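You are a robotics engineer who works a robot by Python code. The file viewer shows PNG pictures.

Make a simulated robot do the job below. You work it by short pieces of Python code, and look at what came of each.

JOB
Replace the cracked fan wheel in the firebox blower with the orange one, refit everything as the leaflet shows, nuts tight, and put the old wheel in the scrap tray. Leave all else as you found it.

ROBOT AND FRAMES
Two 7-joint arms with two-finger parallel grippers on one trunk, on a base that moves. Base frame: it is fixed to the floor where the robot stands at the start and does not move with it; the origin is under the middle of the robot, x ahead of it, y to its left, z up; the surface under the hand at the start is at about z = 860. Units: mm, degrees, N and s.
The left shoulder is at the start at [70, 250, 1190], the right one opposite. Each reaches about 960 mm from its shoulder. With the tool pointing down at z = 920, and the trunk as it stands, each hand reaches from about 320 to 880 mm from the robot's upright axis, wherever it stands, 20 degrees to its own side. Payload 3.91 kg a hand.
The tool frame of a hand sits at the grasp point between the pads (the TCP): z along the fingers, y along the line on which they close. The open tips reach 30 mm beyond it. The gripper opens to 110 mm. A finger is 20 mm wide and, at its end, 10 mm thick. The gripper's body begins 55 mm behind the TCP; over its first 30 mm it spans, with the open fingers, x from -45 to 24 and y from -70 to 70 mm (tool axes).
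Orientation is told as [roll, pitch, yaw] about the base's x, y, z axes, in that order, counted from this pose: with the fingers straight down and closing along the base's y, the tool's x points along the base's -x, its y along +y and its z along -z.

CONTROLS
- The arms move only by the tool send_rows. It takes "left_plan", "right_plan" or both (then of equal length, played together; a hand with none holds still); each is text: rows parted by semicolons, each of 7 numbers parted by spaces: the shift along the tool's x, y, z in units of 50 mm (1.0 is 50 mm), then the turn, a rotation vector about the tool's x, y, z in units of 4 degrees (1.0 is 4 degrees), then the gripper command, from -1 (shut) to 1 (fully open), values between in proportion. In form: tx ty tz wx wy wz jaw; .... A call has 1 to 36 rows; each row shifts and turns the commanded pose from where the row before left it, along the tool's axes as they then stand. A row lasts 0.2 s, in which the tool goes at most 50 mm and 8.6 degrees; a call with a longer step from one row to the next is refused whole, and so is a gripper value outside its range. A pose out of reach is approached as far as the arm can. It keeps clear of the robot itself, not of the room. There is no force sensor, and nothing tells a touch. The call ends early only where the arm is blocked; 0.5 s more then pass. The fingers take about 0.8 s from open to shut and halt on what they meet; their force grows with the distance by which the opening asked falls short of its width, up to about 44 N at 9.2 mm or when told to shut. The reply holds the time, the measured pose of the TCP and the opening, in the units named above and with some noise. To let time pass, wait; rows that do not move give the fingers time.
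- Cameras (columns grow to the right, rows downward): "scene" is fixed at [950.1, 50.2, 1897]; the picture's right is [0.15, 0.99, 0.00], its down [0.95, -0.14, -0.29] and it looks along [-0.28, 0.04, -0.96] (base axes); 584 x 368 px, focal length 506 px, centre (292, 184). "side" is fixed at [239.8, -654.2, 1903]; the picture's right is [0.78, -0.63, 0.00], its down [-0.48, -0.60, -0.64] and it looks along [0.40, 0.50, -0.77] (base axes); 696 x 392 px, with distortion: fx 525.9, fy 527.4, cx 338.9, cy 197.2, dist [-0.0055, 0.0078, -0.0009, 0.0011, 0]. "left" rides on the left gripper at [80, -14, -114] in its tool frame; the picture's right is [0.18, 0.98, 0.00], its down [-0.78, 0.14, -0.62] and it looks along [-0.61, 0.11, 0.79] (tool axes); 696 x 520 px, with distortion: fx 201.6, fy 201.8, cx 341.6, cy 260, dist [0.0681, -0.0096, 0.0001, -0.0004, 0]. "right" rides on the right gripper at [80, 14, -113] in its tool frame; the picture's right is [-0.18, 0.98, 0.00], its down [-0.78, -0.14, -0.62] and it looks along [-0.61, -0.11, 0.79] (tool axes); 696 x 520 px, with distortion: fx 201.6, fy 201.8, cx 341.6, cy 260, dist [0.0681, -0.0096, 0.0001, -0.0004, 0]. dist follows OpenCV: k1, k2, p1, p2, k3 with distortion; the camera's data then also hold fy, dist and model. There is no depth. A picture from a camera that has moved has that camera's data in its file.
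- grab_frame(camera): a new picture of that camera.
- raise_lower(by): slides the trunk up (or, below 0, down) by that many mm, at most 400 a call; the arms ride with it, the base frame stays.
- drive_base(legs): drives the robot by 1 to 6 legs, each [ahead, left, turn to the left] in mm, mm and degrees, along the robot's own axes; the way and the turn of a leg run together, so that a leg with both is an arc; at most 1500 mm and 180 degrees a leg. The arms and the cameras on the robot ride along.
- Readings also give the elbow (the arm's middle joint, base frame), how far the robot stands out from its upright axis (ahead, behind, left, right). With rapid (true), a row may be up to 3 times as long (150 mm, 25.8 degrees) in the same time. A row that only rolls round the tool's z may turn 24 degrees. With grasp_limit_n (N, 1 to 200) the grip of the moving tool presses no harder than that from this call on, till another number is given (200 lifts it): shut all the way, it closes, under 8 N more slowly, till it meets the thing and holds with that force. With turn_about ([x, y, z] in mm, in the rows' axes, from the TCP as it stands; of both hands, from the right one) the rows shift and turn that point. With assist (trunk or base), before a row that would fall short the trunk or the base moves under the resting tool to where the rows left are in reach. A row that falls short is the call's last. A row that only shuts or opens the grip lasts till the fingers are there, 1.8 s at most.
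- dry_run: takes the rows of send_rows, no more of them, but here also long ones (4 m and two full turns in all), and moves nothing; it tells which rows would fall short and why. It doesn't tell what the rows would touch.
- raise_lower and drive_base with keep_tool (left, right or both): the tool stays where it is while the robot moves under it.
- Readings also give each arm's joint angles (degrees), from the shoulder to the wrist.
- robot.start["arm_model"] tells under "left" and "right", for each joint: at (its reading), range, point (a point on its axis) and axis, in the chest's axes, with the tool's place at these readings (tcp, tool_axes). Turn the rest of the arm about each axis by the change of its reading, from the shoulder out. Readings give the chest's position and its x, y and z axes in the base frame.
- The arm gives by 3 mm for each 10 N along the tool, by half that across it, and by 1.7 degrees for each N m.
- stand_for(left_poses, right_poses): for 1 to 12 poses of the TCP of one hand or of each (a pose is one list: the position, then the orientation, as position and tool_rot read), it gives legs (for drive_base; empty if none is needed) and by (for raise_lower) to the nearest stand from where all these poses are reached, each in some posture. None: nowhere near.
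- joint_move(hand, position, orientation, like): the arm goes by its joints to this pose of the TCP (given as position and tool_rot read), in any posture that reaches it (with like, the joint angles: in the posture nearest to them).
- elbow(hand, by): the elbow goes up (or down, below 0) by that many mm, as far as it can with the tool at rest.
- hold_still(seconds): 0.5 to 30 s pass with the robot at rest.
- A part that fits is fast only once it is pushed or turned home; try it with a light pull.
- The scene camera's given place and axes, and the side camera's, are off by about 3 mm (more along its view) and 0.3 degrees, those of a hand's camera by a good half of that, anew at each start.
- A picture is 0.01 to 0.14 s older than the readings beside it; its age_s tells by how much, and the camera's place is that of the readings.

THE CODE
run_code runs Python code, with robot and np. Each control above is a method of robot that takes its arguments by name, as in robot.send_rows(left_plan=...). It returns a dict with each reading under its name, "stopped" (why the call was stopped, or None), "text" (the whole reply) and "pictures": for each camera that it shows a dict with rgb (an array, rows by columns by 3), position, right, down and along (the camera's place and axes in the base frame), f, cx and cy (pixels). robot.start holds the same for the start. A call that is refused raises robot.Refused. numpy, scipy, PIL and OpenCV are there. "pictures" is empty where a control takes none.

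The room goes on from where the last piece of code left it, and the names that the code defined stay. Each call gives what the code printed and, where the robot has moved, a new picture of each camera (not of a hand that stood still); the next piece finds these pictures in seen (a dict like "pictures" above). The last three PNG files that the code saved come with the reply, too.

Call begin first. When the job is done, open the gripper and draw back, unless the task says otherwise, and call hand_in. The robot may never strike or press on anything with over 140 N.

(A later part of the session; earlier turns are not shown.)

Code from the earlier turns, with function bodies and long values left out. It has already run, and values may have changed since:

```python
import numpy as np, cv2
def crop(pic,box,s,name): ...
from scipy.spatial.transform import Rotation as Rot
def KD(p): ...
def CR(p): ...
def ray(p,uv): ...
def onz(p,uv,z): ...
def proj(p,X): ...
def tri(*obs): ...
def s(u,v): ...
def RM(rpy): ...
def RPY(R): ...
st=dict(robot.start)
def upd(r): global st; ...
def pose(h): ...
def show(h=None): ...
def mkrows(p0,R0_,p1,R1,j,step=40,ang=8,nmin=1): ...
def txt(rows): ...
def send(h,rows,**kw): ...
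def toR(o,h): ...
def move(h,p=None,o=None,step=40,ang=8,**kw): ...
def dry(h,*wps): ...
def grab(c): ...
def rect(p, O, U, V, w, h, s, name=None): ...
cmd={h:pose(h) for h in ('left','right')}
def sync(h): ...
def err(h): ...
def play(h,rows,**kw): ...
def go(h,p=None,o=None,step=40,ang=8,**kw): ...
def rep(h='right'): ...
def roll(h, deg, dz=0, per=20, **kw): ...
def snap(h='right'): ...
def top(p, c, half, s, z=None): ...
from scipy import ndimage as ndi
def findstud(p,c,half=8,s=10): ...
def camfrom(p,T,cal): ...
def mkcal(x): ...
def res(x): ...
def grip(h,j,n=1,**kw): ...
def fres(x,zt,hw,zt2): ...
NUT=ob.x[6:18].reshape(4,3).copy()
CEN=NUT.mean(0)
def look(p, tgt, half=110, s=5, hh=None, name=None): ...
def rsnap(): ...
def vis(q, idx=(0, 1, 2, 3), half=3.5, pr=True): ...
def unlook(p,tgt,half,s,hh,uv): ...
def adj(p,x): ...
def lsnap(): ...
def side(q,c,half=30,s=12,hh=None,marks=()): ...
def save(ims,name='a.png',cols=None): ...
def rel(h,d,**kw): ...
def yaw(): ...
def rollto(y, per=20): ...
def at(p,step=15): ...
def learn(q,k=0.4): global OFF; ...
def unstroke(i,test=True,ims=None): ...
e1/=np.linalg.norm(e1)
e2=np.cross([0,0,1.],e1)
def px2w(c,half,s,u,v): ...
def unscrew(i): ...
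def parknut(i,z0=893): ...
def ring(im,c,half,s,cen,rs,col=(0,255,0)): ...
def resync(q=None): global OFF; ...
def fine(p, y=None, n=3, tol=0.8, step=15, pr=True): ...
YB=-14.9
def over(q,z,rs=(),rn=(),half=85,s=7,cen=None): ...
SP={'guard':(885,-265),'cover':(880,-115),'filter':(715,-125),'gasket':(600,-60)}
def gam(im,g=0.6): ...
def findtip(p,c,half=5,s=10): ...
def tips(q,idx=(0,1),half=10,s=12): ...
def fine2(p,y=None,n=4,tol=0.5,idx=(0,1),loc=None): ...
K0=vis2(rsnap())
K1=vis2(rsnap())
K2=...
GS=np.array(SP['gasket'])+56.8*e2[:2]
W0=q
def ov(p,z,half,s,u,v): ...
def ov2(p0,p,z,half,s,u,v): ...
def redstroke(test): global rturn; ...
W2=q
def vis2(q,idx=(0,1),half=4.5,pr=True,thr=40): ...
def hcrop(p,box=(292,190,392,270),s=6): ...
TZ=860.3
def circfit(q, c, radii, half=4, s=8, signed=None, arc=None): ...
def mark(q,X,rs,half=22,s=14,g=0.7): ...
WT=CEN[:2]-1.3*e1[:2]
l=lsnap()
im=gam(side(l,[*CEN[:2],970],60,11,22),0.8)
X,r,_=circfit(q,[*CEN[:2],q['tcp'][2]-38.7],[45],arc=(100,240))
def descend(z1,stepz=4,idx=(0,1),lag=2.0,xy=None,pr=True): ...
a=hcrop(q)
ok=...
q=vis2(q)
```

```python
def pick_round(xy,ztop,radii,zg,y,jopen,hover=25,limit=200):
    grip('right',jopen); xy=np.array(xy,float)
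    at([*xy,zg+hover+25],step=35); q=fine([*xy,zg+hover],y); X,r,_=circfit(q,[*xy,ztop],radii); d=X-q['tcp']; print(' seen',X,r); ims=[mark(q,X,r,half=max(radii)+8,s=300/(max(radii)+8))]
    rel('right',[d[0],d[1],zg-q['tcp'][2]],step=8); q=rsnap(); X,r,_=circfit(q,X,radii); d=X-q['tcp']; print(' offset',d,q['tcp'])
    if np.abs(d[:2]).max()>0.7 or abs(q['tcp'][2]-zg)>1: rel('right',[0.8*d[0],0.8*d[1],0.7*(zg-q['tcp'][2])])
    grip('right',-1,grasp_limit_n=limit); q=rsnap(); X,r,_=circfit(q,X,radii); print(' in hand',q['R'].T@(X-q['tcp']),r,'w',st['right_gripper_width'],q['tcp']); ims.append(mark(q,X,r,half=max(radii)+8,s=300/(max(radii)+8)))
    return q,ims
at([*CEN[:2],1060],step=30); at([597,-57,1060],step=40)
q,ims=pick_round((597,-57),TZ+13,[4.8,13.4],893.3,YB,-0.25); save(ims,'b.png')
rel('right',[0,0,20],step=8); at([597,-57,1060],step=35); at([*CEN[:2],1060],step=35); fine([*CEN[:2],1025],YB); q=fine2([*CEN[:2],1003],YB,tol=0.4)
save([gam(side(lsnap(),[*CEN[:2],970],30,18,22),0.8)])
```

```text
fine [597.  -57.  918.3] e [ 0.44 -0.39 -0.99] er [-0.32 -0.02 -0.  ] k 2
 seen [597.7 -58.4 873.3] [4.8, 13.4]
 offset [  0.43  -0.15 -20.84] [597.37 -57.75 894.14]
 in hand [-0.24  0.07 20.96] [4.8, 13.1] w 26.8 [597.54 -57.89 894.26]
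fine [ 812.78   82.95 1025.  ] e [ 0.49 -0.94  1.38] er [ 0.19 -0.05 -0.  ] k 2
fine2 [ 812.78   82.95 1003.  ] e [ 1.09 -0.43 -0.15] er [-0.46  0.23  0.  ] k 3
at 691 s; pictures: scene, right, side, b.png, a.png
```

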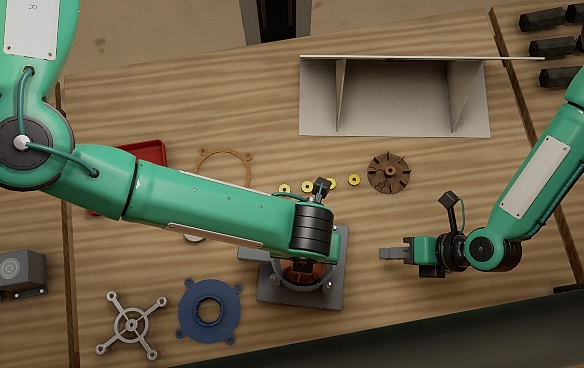

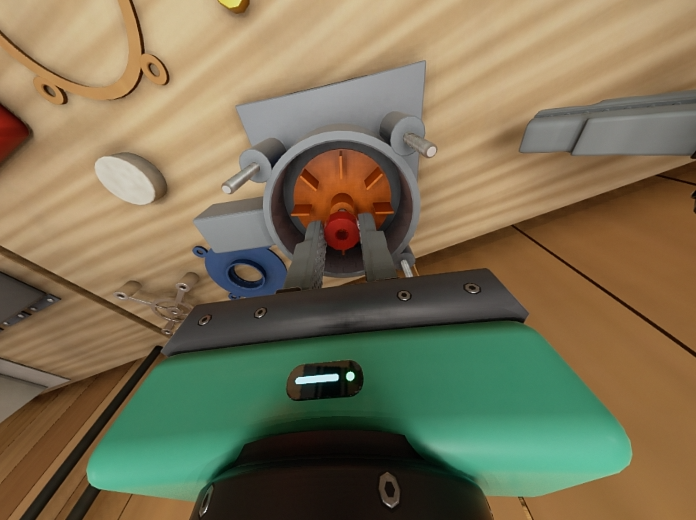

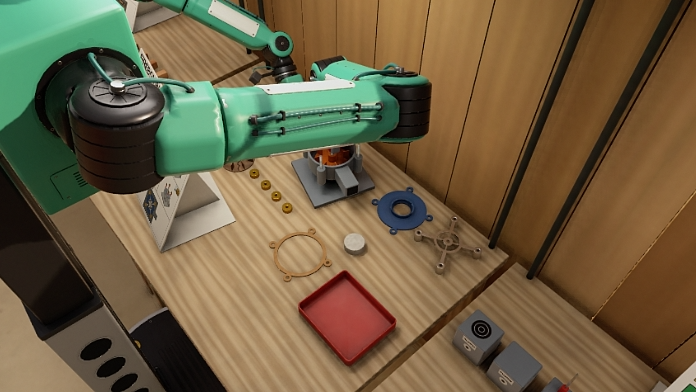

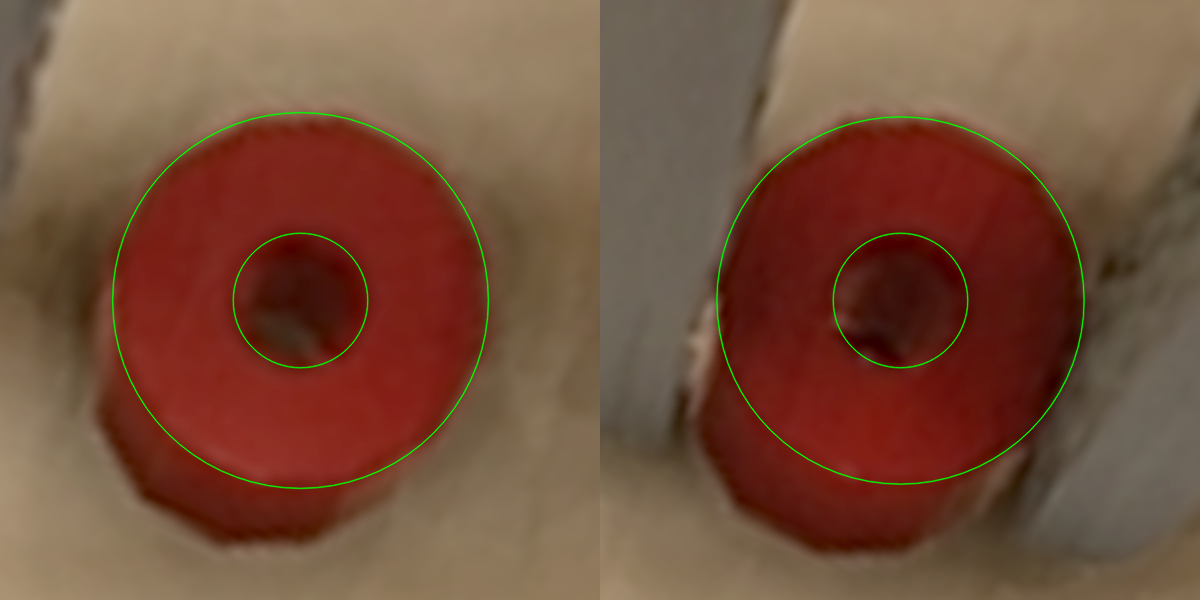

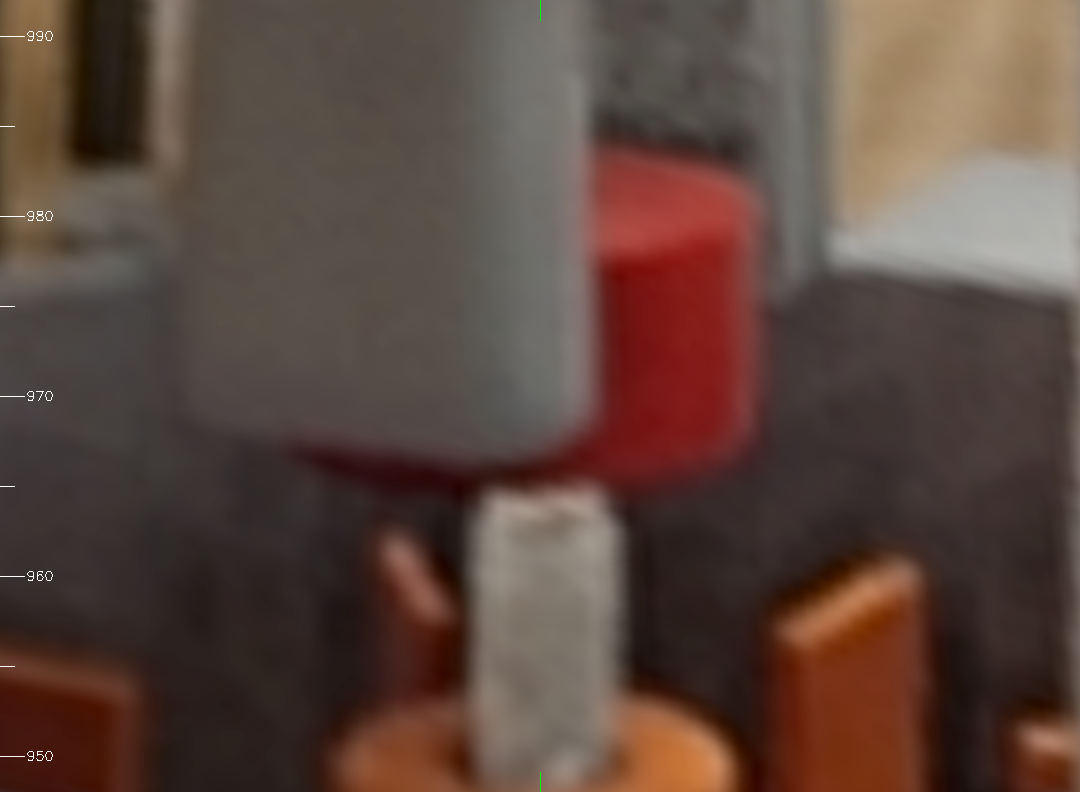

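```python
def trim(p,idx=(0,1),n=5,tol=0.35,g=0.7,loc=None):
    p=np.array(p,float); loc=loc or (lambda q:vis2(q,idx,pr=False))
    for k in range(n):
        q=loc(rsnap()); e=q['tcp']-p
        if np.abs(e[:2]).max()<tol and abs(e[2])<2*tol: break
        if k<n-1: rel('right',-g*e)
    print('trim e',e,'k',k,RPY(q['R'])); return q
RT=CEN[:2]-0.6*e1[:2]
go('right',None,Rot.from_rotvec([0.3,-0.15,0],degrees=True).as_matrix()@cmd['right'][1])
q=trim([*RT,1002]); a=gam(side(lsnap(),[*CEN[:2],965],25,12,22),0.8)
q,ok=descend(988,stepz=3,xy=RT); b=gam(side(lsnap(),[*CEN[:2],965],25,12,22),0.8); save([a,b])
```

```text
trim e [-0.05  0.26  0.16] k 1 [  0.    0.2 -14.9]
aim 999.2 [ 812.34   83.09 1000.  ] [  0.    0.2 -14.9] 26.8
aim 996.2 [812.32  82.92 995.98] [  0.    0.2 -14.9] 26.8
aim 993.2 [812.25  82.79 993.77] [  0.    0.2 -14.9] 26.8
aim 990.2 [811.91  82.87 990.95] [  0.1   0.2 -14.9] 26.8
aim 988.0 [811.58  83.16 989.77] [  0.    0.3 -14.9] 26.8
at 696 s; pictures: scene, right, side, a.png
```

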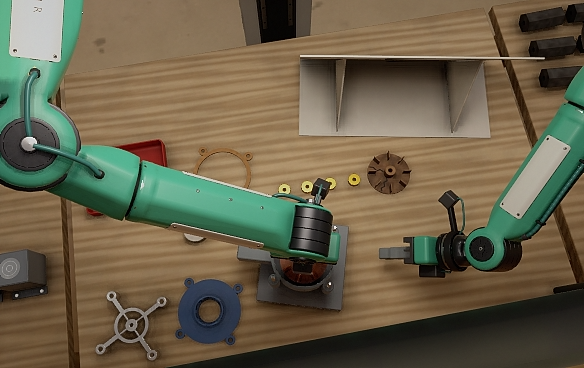

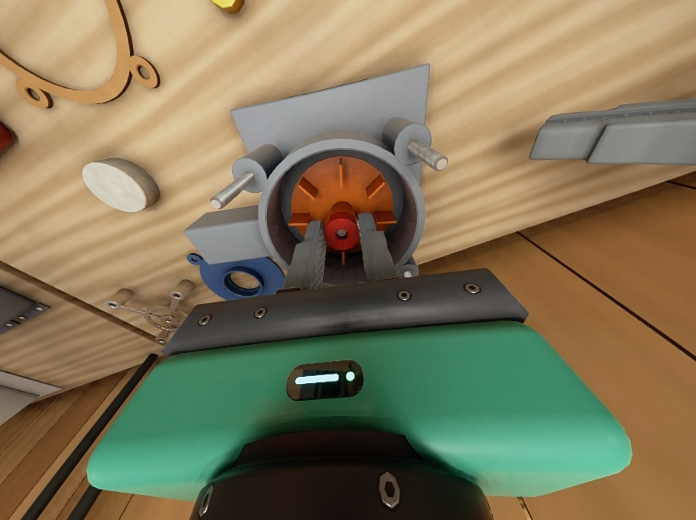

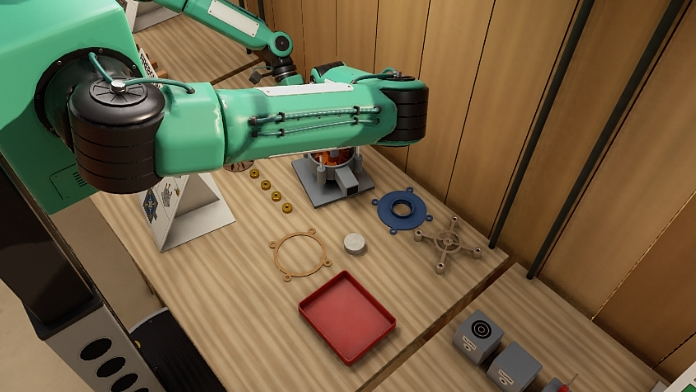

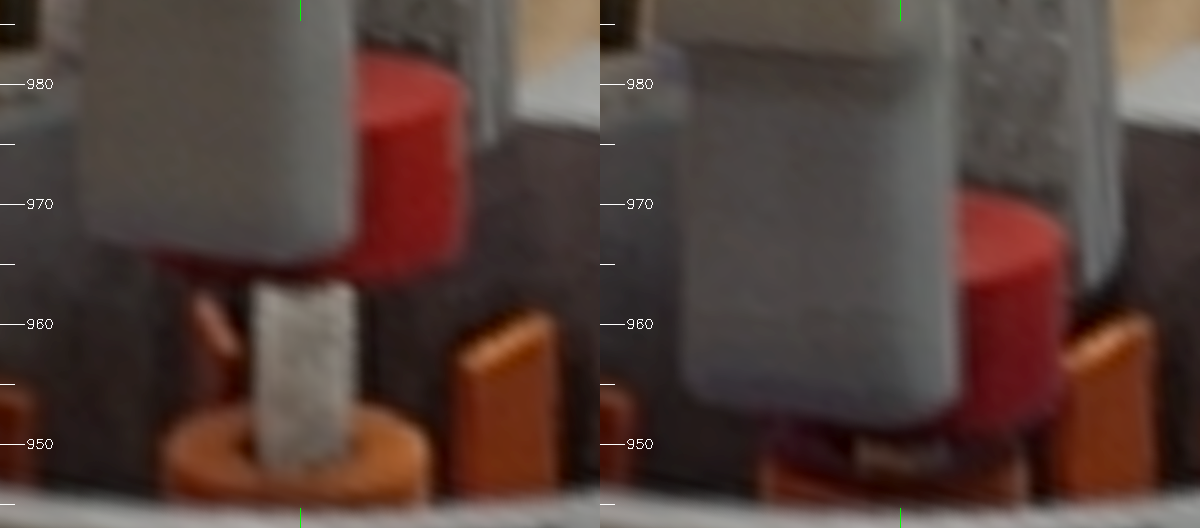

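```python
def lagnow(): return -err('right')[1][2]*-1   # measured yaw minus commanded yaw; positive = held back in a clockwise turn
def cw(total,pitch,chunk=90,per=12,lagmax=1.0,c=None,ims=None,pr=False):
    base=err('right')[1][2]; done=0; w0=st['right_gripper_width']; lags=[]
    while done<total-0.01:
        d=min(chunk,total-done); roll('right',d,per=per); done+=d
        lag=err('right')[1][2]-base; lags.append((round(lag,1),st['right_gripper_width']))
        if ims is not None and abs((yaw()%360)-285)<1: ims.append(gam(side(lsnap(),c,22,7),0.8))
        if lag>lagmax or st['right_gripper_width']>w0+0.6: print(' hard at',done,lags); return done,True
        if done%90<0.01: rel('right',[0,0,-pitch/4])
    print(' turned',done,lags); return done,False
cRed=[*CEN[:2],962]; ims=[]
n,_=cw(60,1.25,c=cRed,ims=ims); n2,_=cw(180,1.25); rdone=(n+n2)/360
def regrip(xy,z,jopen=-0.3):
    grip('right',jopen); resync(); go('right',None,[0,0,round((yaw()-15)/30)*30+15]); rollto(375); at([*xy,z]); q=rsnap(); e=q['tcp']-[*xy,z]
    if np.abs(e).max()>1.0: rel('right',-0.7*e)
    grip('right',-1); print('regrip e',e,'w',st['right_gripper_width'])
for k in range(3):
    regrip(CEN[:2],986-rdone*1.25); n,hard=cw(270,1.25,c=cRed,ims=ims); rdone+=n/360; print('red on %.2f'%rdone)
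    if hard: break
save(ims,cols=4)
```

```text
turned 60 [(np.float64(0.3), 26.8)]
 turned 180 [(np.float64(-0.1), 26.8), (np.float64(-0.2), 26.8)]
regrip e [-0.24  0.14  0.16] w 26.5
 turned 270 [(np.float64(-0.2), 26.5), (np.float64(-0.1), 26.5), (np.float64(0.1), 26.5)]
red on 1.42
regrip e [ 0.06  0.27 -0.25] w 26.6
 turned 270 [(np.float64(-0.5), 26.6), (np.float64(-0.4), 26.6), (np.float64(-0.7), 26.6)]
red on 2.17
regrip e [-0.5   0.38 -0.21] w 26.7
 turned 270 [(np.float64(-0.0), 26.7), (np.float64(-0.1), 26.7), (np.float64(-0.2), 26.7)]
red on 2.92
at 738 s; pictures: scene, right, side, a.png
```

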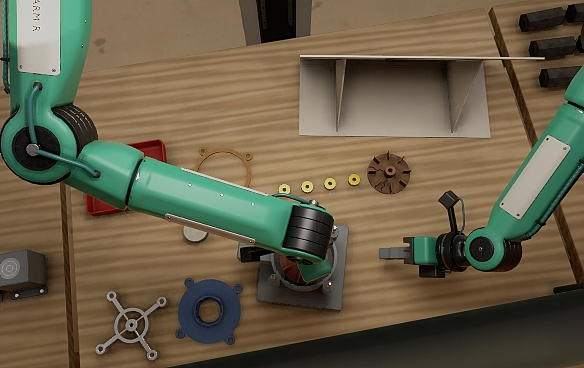

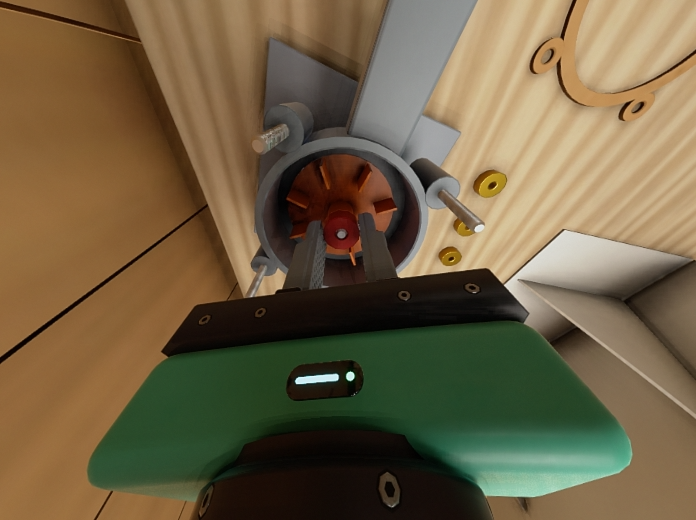

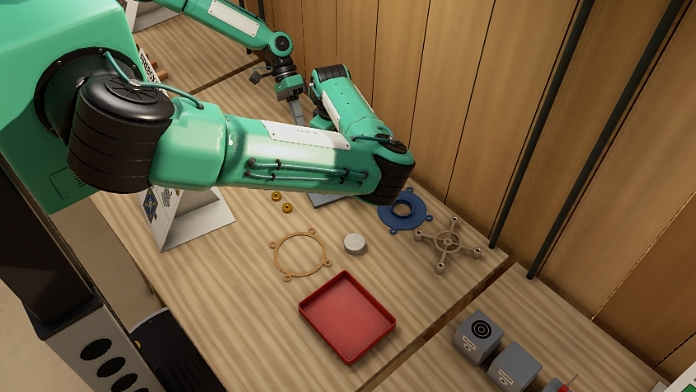

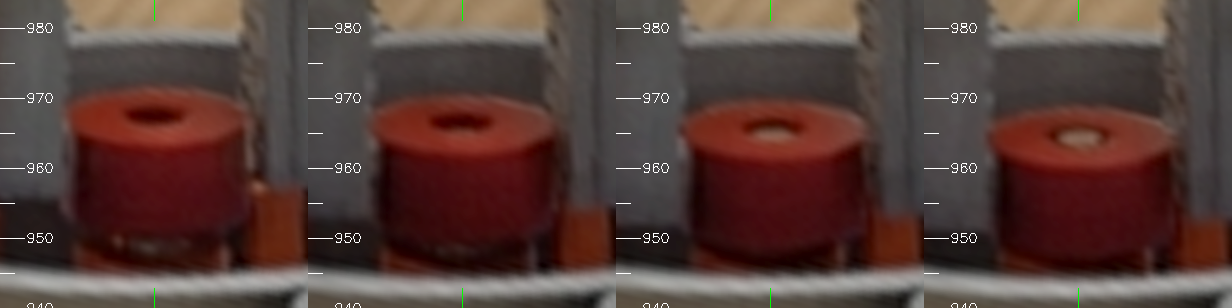

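```python
def cw(total,pitch,chunk=90,per=12,lagmax=1.0,c=None,ims=None):
    base=err('right')[1][2]; done=0; w0=st['right_gripper_width']; lags=[]
    while done<total-0.01:
        d=min(chunk,total-done); roll('right',d,per=per); done+=d
        lag=err('right')[1][2]-base; lags.append('%.1f/%.1f'%(lag,st['right_gripper_width']))
        if ims is not None and abs((yaw()%360)-285)<1: ims.append(gam(side(lsnap(),c,22,7),0.8))
        if lag>lagmax or st['right_gripper_width']>w0+0.6: print(' hard at',done,*lags); return done,True
        if done%90<0.01: rel('right',[0,0,-pitch/4])
    print(' turned',done,*lags); return done,False
ims=[]
regrip(CEN[:2],986-rdone*1.25); n,hard=cw(270,1.25,c=cRed,ims=ims); rdone+=n/360
if not hard:
    regrip(CEN[:2],986-rdone*1.25); n,hard=cw(270,1.25,chunk=6,per=6,c=cRed,ims=ims); rdone+=n/360
print(rdone,hard); rep(); ims.append(gam(side(lsnap(),cRed,22,7),0.8)); save(ims)
```

```text
regrip e [ 0.42  1.32 -0.08] w 26.5
 turned 270 -0.4/26.5 -0.4/26.5 -0.3/26.5
regrip e [ 0.   -0.03  0.48] w 26.8
 hard at 144 0.0/26.8 0.0/26.8 -0.2/26.8 -0.2/26.8 0.1/26.8 -0.1/26.8 -0.2/26.8 0.1/26.8 0.1/26.8 0.0/26.8 0.0/26.8 -0.3/26.8 -0.3/26.8 0.1/26.8 0.1/26.8 0.1/26.8 0.3/26.8 0.3/26.8 0.6/26.8 0.5/26.8 0.9/26.8 0.5/26.3 0.9/26.3 1.0/26.5
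4.066666666666666 True
right cmd [812.78  82.95 981.1 ] [   0.    0. -129.] err [-1.18 -0.65 -0.6 ] [ 0.38 -0.17  1.2 ] w 26.5 q [69.7, 16.6, -105.9, 81.6, -107.8, 66.2, 19.3] t 768.8
at 769 s; pictures: scene, right, side, a.png
```

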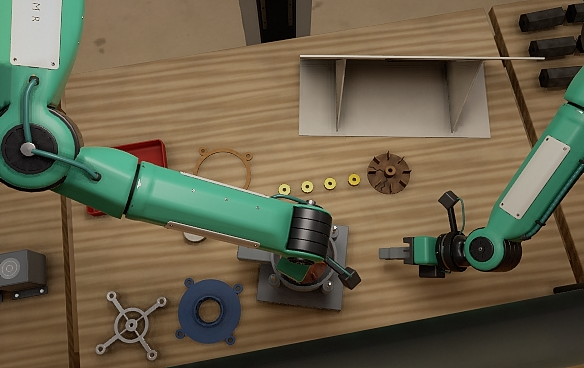

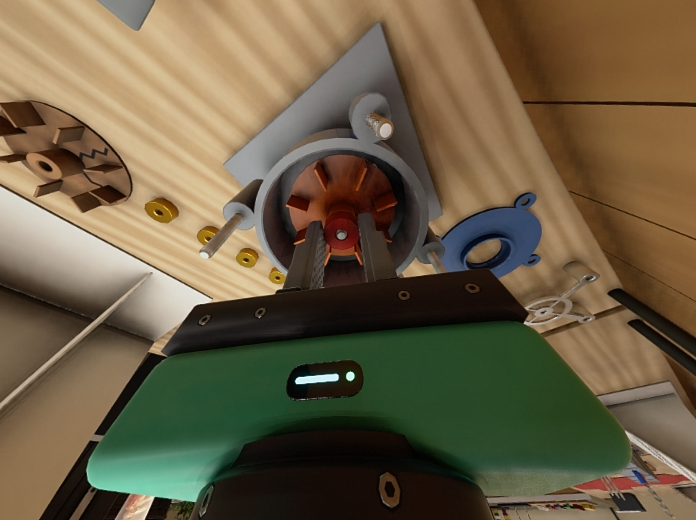

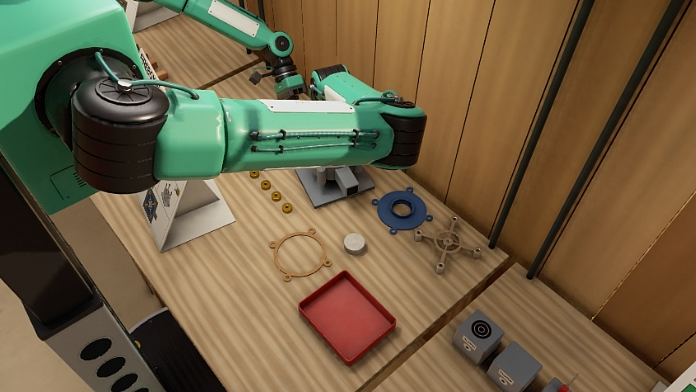

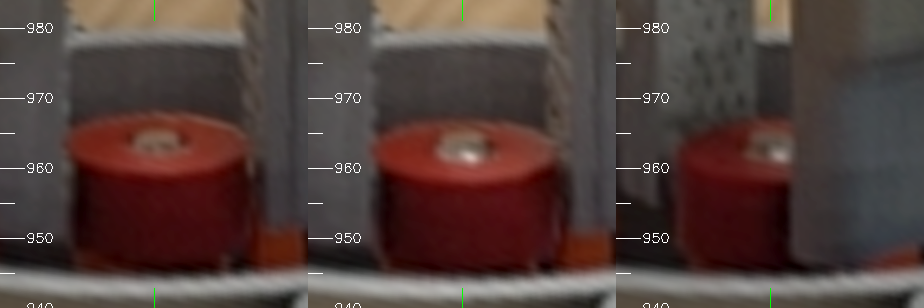

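```python
def phase(q,X,r0,dr=2.0,s=10,ch=None):
    # angle (mod 30) of the corners of a 12-sided top face, from its outline
    R=r0+5; im=cv2.GaussianBlur(top(q,X,R,s).astype('f4'),(0,0),2.5); th=np.radians(np.arange(0,360,2.)); rr=np.arange(r0-dr,r0+dr,0.05)
    u=(R-rr[:,None]*np.sin(th))*s; w=(R-rr[:,None]*np.cos(th))*s
    pol=cv2.remap(im,u.astype('f4'),w.astype('f4'),cv2.INTER_LINEAR); g=np.linalg.norm(pol[6:]-pol[:-6],axis=2); wt=g**4; e=(wt*rr[3:-3,None]).sum(0)/wt.sum(0)
    e=e-ndi.median_filter(e,15,mode='wrap'); e=np.clip(e,-.4,.4); z=(e*np.exp(12j*th)*np.minimum(g.max(0),np.median(g.max(0)))).sum()
    return np.degrees(np.angle(z))/12%30
ims=[]
for k in range(8):
    if k: roll('right',5,per=5)
    q=rsnap(); X,r,_=circfit(q,[*CEN[:2],961.2],[4.8,13.4],half=2); print('yaw %.1f'%RPY(q['R'])[2],'lag %.1f'%err('right')[1][2],'w',st['right_gripper_width'],'phase %.1f'%phase(q,X,13.4,1.5)); ims.append(gam(top(q,X,20,8),0.55))
save(ims,cols=4)
```

```text
yaw -127.8 lag 1.2 w 26.5 phase 13.7
yaw -132.9 lag 1.1 w 26.8 phase 12.9
yaw -138.1 lag 0.9 w 26.8 phase 13.4
yaw -143.3 lag 0.7 w 26.5 phase 15.3
yaw -148.4 lag 0.6 w 26.1 phase 14.6
yaw -152.9 lag 1.1 w 26.1 phase 13.4
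yaw -157.6 lag 1.4 w 26.4 phase 15.0
yaw -162.9 lag 1.1 w 27.0 phase 14.3
at 773 s; pictures: scene, right, side, a.png
```

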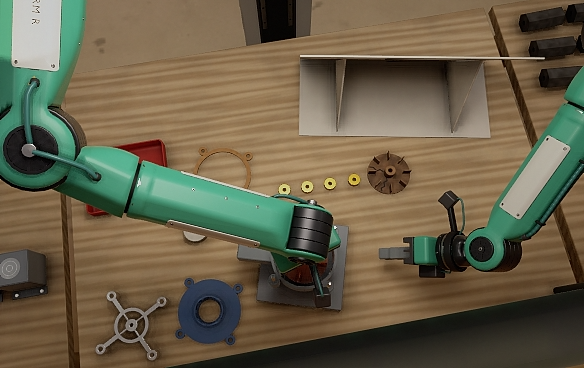

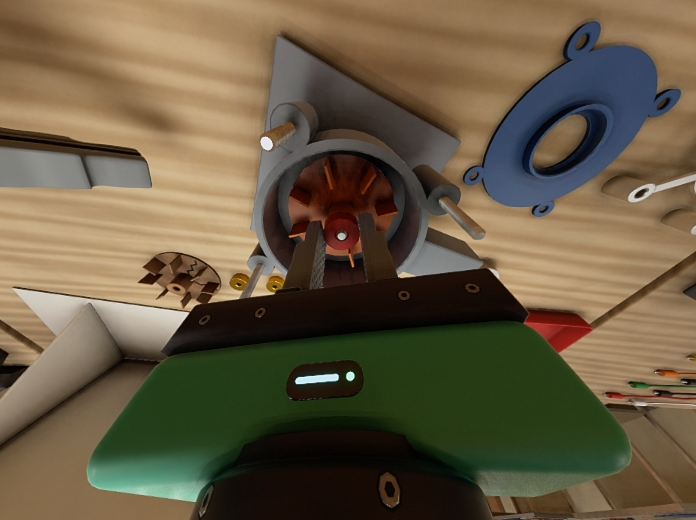

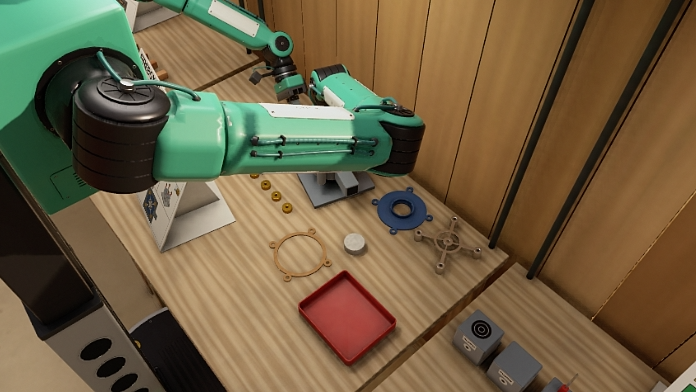

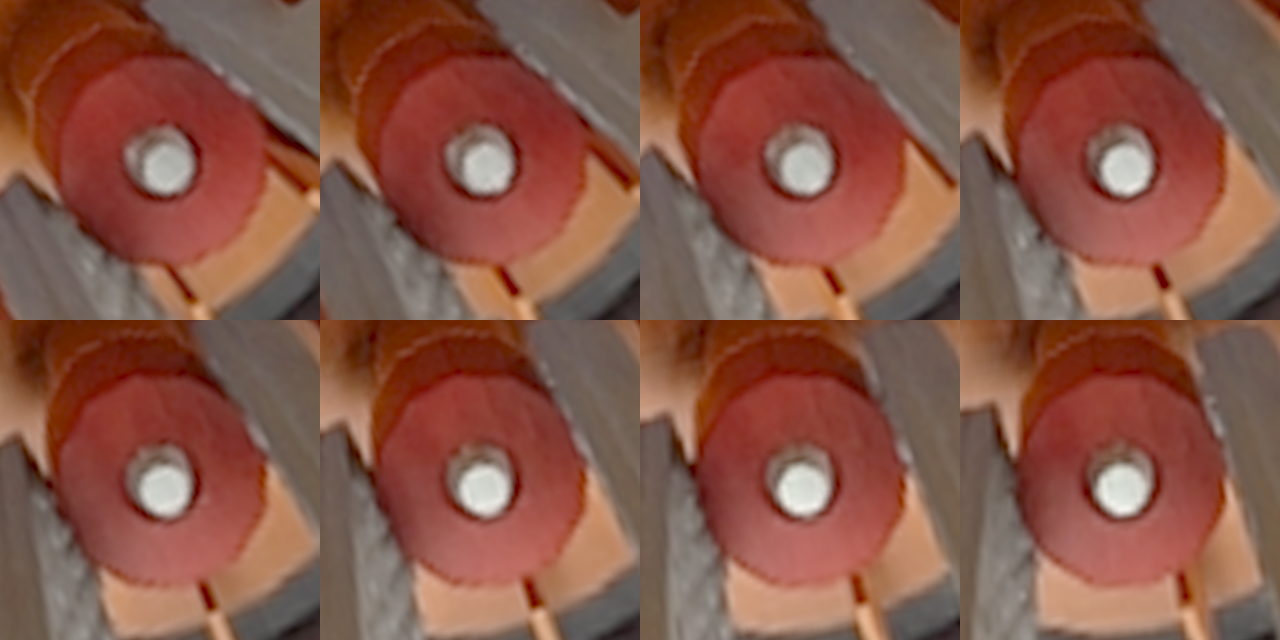

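```python
roll('right',-1.2,per=5); grip('right',-0.3); resync(); rel('right',[0,0,40],step=10); go('right',None,[0,0,195]); rollto(345); q=fine([*CEN[:2],1020],YB); q=vis2(q)
print('phase now %.1f, at first %.1f'%(phase(q,circfit(q,[*CEN[:2],962.5],[4.8,13.4],half=2)[0],13.4,1.5),phase(W0,circfit(W0,[*CEN[:2],962.5],[4.8,13.4],half=2)[0],13.4,1.5)))
save([side(lsnap(),[*CEN[:2],970],40,14,25)],'c.png')
at([*CEN[:2],1060],step=30); at([*GS,1060],step=40); grip('right',-0.55); at([*GS,945],step=35); q=fine([*GS,915],YB)
def ears(q,cen,z,idx=(0,1,2,3),radii=(4,9.3),half=4):
    out={}
    for i in idx:
        X,r,sc=circfit(q,[*(NUT[i,:2]-CEN[:2]+cen[:2]),z],list(radii),half=half); out[i]=X
    A=np.array([NUT[i,:2]-CEN[:2] for i in out]);B=np.array([X[:2] for X in out.values()])
    a=(A-A.mean(0))@[1,1j];b=(B-B.mean(0))@[1,1j];k=(b*a.conj()).sum()/(a*a.conj()).sum()
    cz=B.mean(0)@[1,1j]-k*(A.mean(0)@[1,1j]); res=np.abs(b-k*a)
    return np.array([cz.real,cz.imag]),np.degrees(np.angle(k)),abs(k),res,out
cG,aG,sG,rs_,oo=ears(q,np.array(SP['gasket'],float),TZ+4); print(cG,aG,sG,rs_)
save([over(q,TZ+4,[52.3,61.3],[9.5],s=6,half=85,cen=cG)])
```

```text
fine [ 812.78   82.95 1020.  ] e [ 0.07 -0.36 -0.68] er [ 0.12  0.07 -0.  ] k 0
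 vis2 [(0, 72), (1, 91)] corr [-0.03 -0.27 -0.1 ] res [ 0.1  0.3 -0.1 -0.3] tcp [ 812.82   82.33 1020.62]
phase now 14.9, at first 14.3
fine [614.6   -5.11 915.  ] e [-0.44 -0.07 -0.7 ] er [ 0.02 -0.32 -0.1 ] k 2
[600.7  -61.28] -0.23147367696047816 0.9918701571348145 [0.16 0.13 0.15 0.18]
at 784 s; pictures: scene, right, side, c.png, a.png
```

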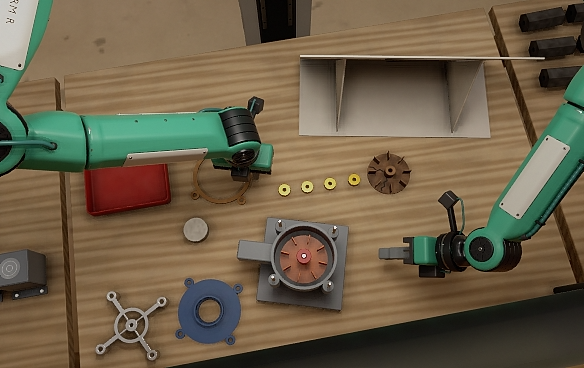

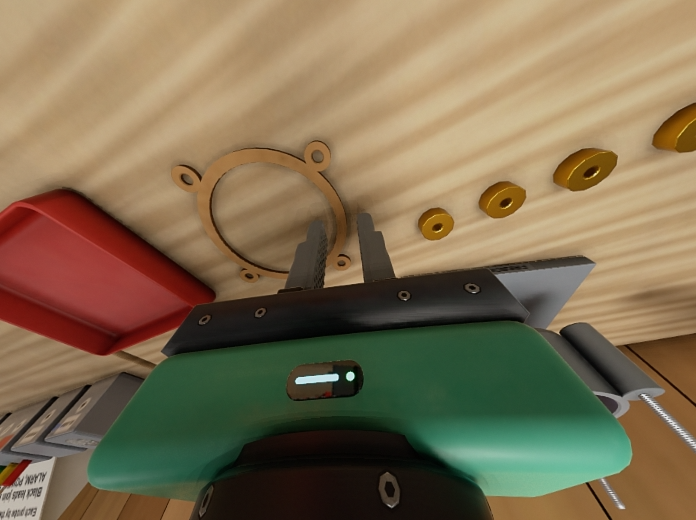

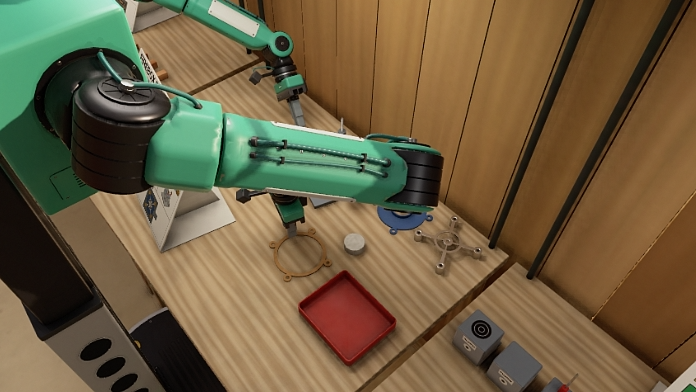

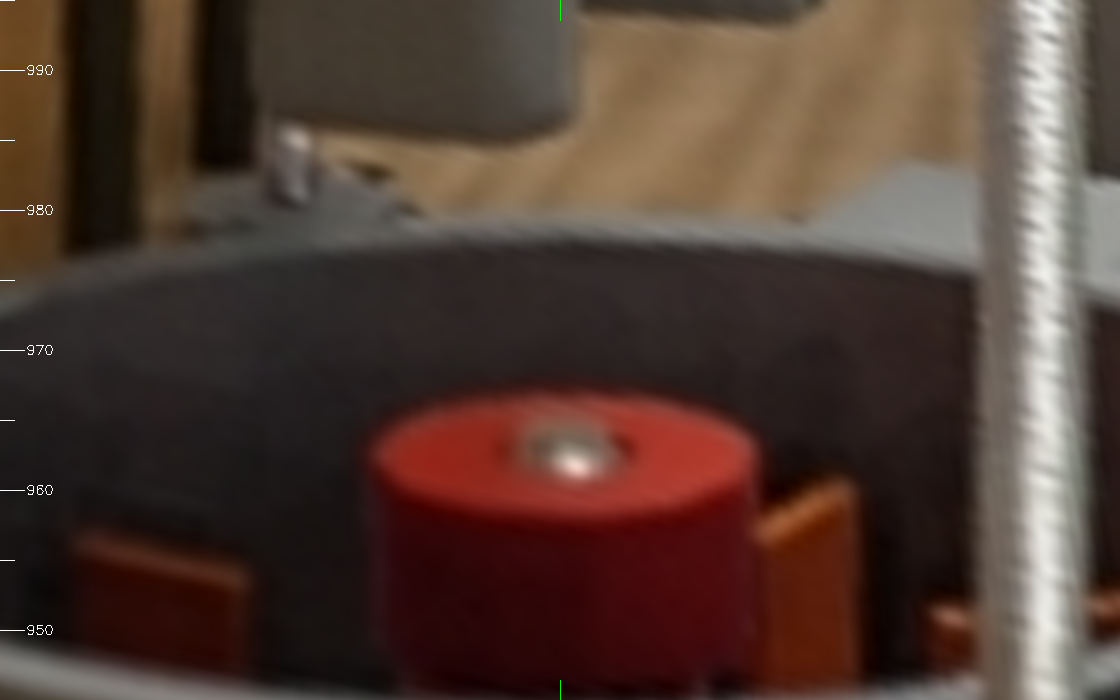

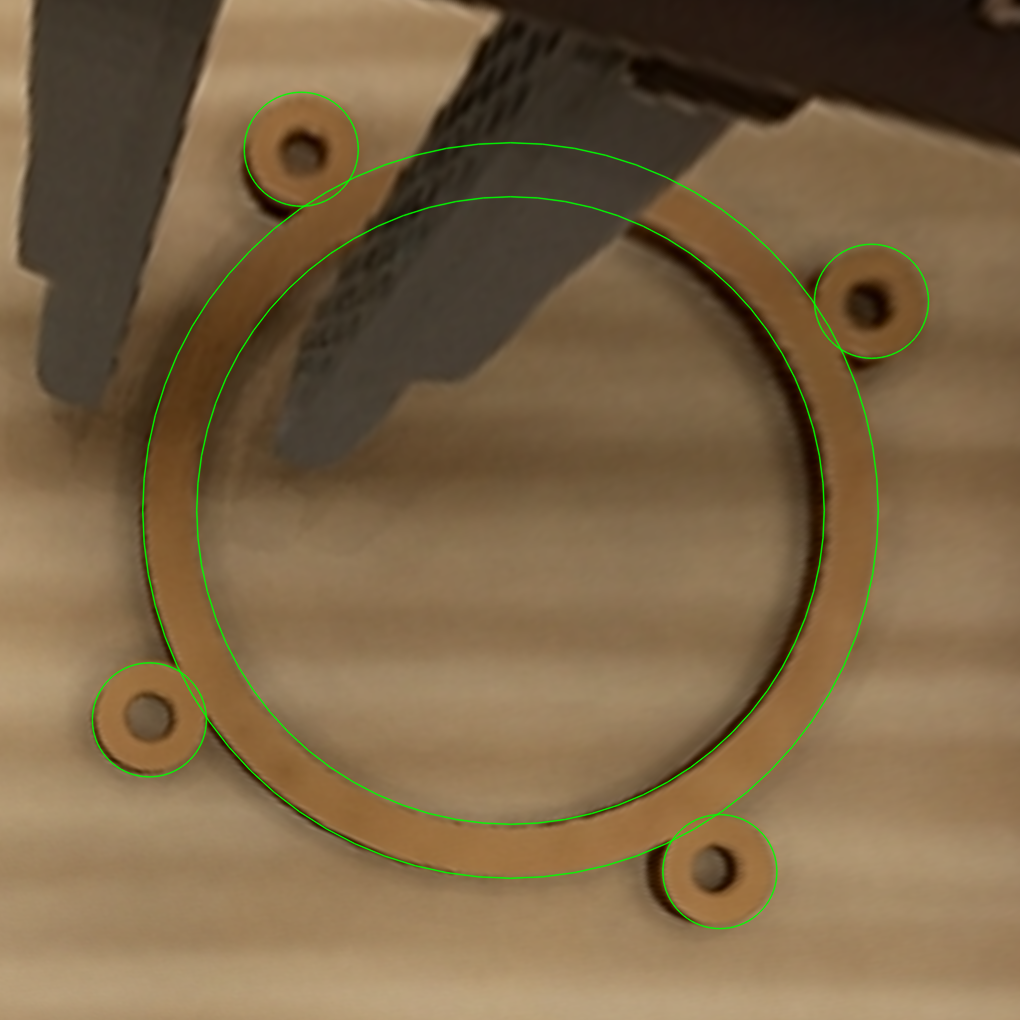

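```python
def ears3(q,cen,z,**kw):
    c,a,s_,res,_=ears(q,np.array(cen,float),z,**kw); o=q['position']; return np.array([*(o[:2]+(c-o[:2])/s_),o[2]-(o[2]-z)/s_]),a,res
def inhand(q,X,a): return q['R'].T@(X-q['tcp']), a+YB-RPY(q['R'])[2]
XG,aG,_=ears3(q,cG,TZ+4); tgt=np.array([*(XG[:2]+56.8*e2[:2]),XG[2]+26.4]); print(XG,tgt-q['tcp'])
rel('right',tgt-q['tcp']+[0,0,3],step=8); q=rsnap(); XG,aG,res=ears3(q,XG,XG[2],idx=(0,1,3)); print(inhand(q,XG,aG),res)
tgt=np.array([*(XG[:2]+56.8*e2[:2]),XG[2]+26.4]); rel('right',tgt-q['tcp'],step=2); q=rsnap(); XG,aG,res=ears3(q,XG,XG[2],idx=(0,1,3)); print(inhand(q,XG,aG),res,q['tcp'])
grip('right',-1,grasp_limit_n=18); print(st['right_gripper_width']); rel('right',[0,0,12],step=3); q=rsnap(); XG,aG,res=ears3(q,XG,XG[2]+12,idx=(0,1,3)); GH=inhand(q,XG,aG); print('now',GH,res)
Xk,ak,res=ears3(K2,K2['tcp'][:2]-57.5*e2[:2],K2['tcp'][2]-26.3,idx=(0,1,3)); print('at removal',inhand(K2,Xk,ak),res)
save([over(q,XG[2],[52.3,61.3],[9.5],s=6,half=85,cen=XG)])
```

```text
[601.16 -61.98 863.01] [  1.61  -1.91 -24.88]
(array([  0.17, -56.47,  29.71]), np.float64(-0.2333937676341673)) [0.19 0.13 0.13]
(array([  0.43, -57.08,  27.09]), np.float64(-0.14975254369537616)) [0.05 0.04 0.04] [616.36  -5.7  889.73]
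8.3
now (array([  0.05, -56.99,  26.83]), np.float64(-0.015582564662350862)) [0.22 0.15 0.15]
at removal (array([  0.03, -57.11,  26.45]), np.float64(-0.08439608568282964)) [0.07 0.05 0.05]
at 788 s; pictures: scene, right, side, a.png
```

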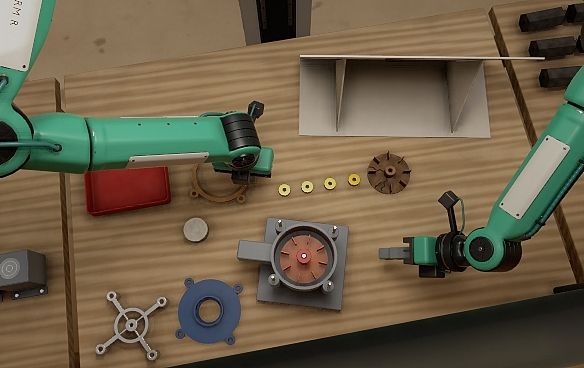

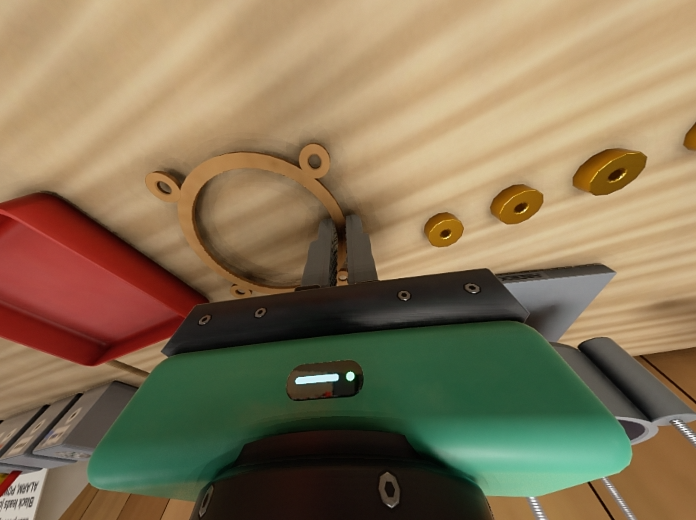

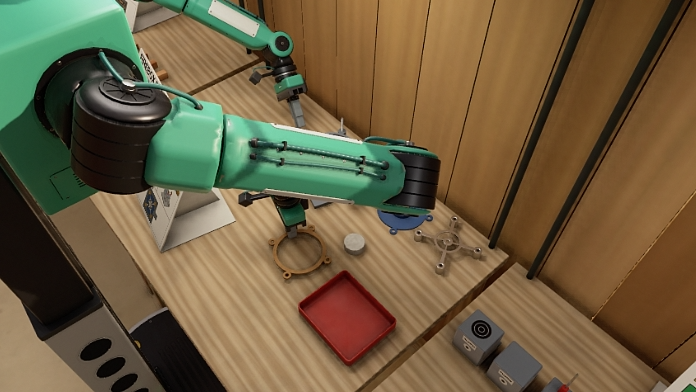

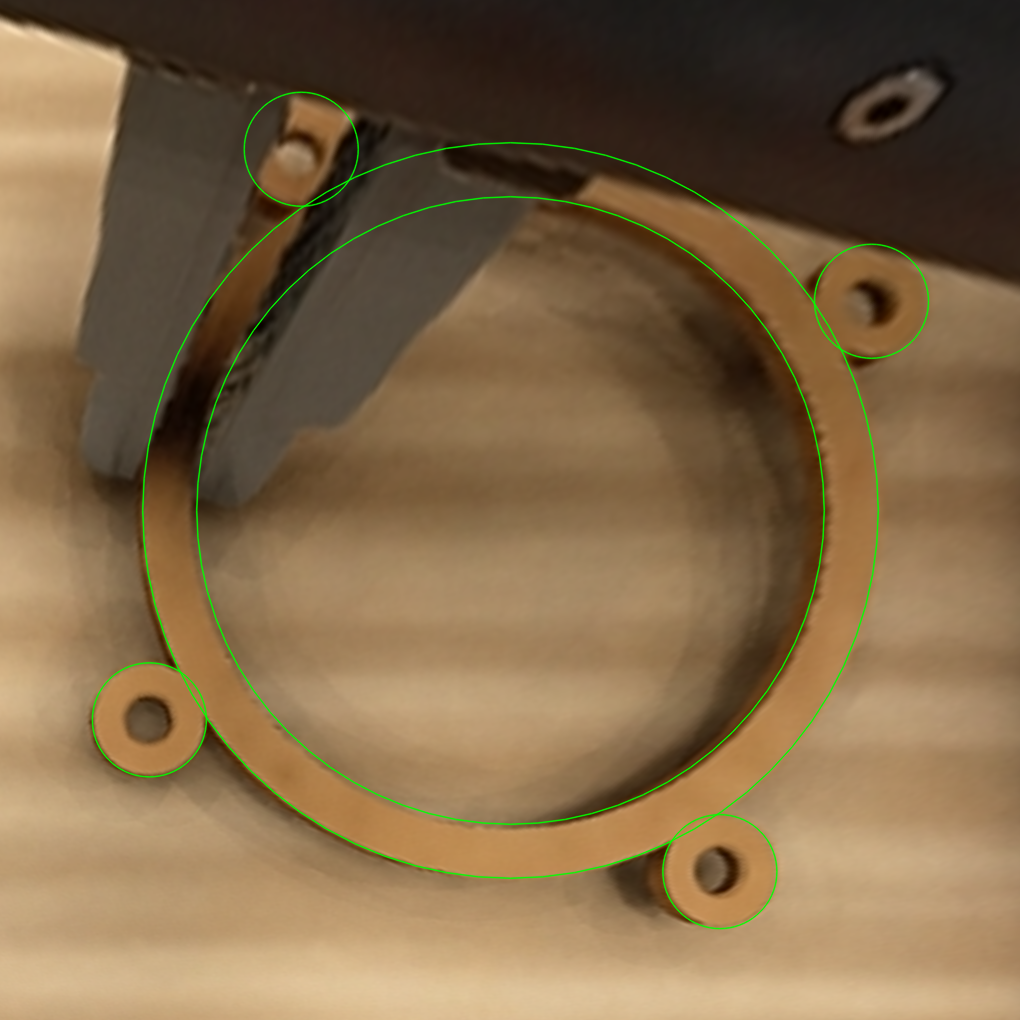

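```python
REDC=circfit(W0,[*CEN[:2],962.5],[4.8,13.4],half=2)[0]; print(REDC)
def shift(q,d): 
    q=dict(q);q['position']=q['position']+d;q['tcp']=q['tcp']+d;return q
def locR(q):
    q=shift(q,np.array([0,0,1.4])); X,r,_=circfit(q,REDC,[4.8,13.4],half=3); return shift(q,REDC-X)
for p in (K0,K1): print('check',p['tcp'],locR(shift(p,np.array([1,-1,-1.4])))['tcp'])
GT=CEN[:2]+57.05*e2[:2]
rel('right',[0,0,30],step=15); at([*GS,1072],step=30); at([*GT,1072],step=30); fine([*GT,1050],YB); q=fine2([*GT,1042],YB,loc=locR,n=2); q=trim([*GT,1042],loc=locR)
def studviews(z=1008,half=13,s=13,hh=14):
    l=lsnap(); return [gam(side(l,[*NUT[i,:2],z],half,s,hh),0.8) for i in (2,3,1,0)]
XG,aG,res=ears3(q,CEN,q['tcp'][2]-26.8,idx=(0,1,3)); print('gasket-CEN',XG-CEN,aG,res)
save(studviews())
```

```text
[811.98  82.95 962.5 ]
check [827.8  138.86 994.51] [827.5  138.36 994.51]
check [ 827.75  138.49 1000.96] [ 827.25  137.99 1000.96]
fine [ 827.45  138.09 1050.  ] e [-0.31  0.31  0.44] er [0.32 0.02 0.1 ] k 1
fine2 [ 827.45  138.09 1042.  ] e [ 0.96 -0.55 -1.36] er [ 0.32  0.02 -0.  ] k 1
trim e [-0.31  0.06 -0.01] k 4 [  0.3   0.1 -14.8]
gasket-CEN [-0.29 -0.09  5.91] 0.16763485094813527 [0.25 0.18 0.18]
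at 797 s; pictures: scene, right, side, a.png
```

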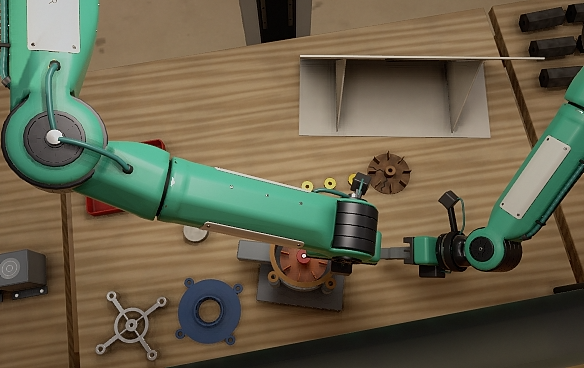

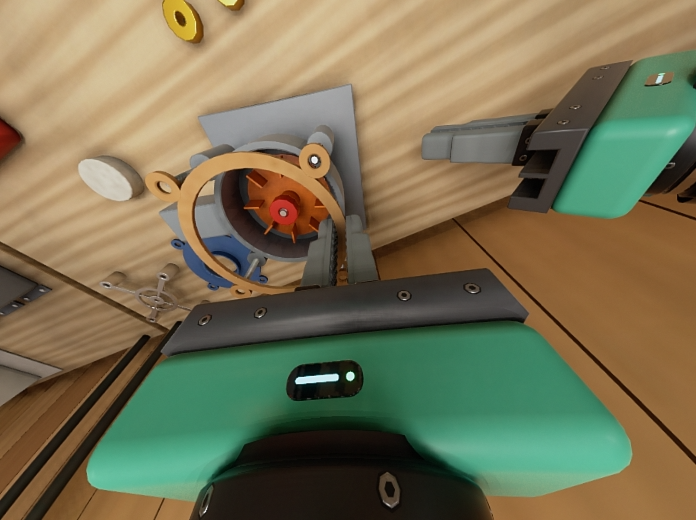

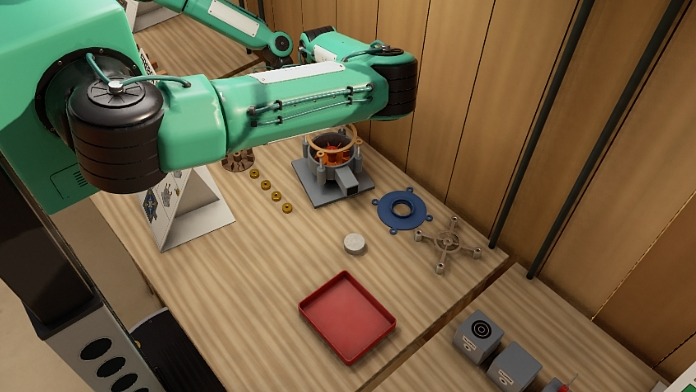

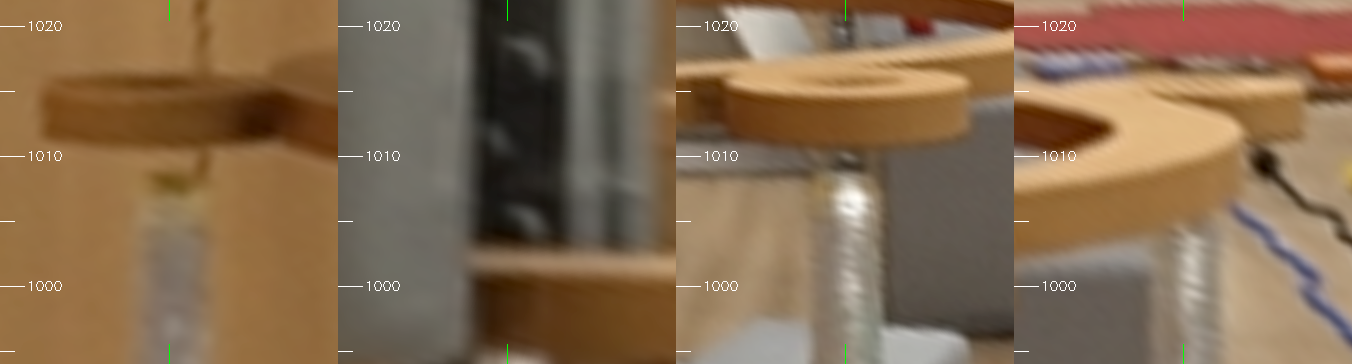

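```python
rel('right',[-0.3,0,-5],step=1.2); a=studviews(); rel('right',[0,0,-7],step=1.5); b=studviews(1003); q=vis2(rsnap()); save(a+b,cols=4)
XG,aG,res=ears3(q,CEN,q['tcp'][2]-26.8,idx=(0,1,3)); print(inhand(q,XG,aG),res)
```

```text
vis2 [(0, 98), (1, 141)] corr [ 0.04 -0.69 -0.6 ] res [ 0.1  0.  -0.1 -0. ] tcp [ 827.67  138.65 1029.75]
(array([  0.19, -56.66,  26.86]), np.float64(0.24251274828066727)) [0.29 0.2  0.2 ]
at 799 s; pictures: scene, right, side, a.png
```

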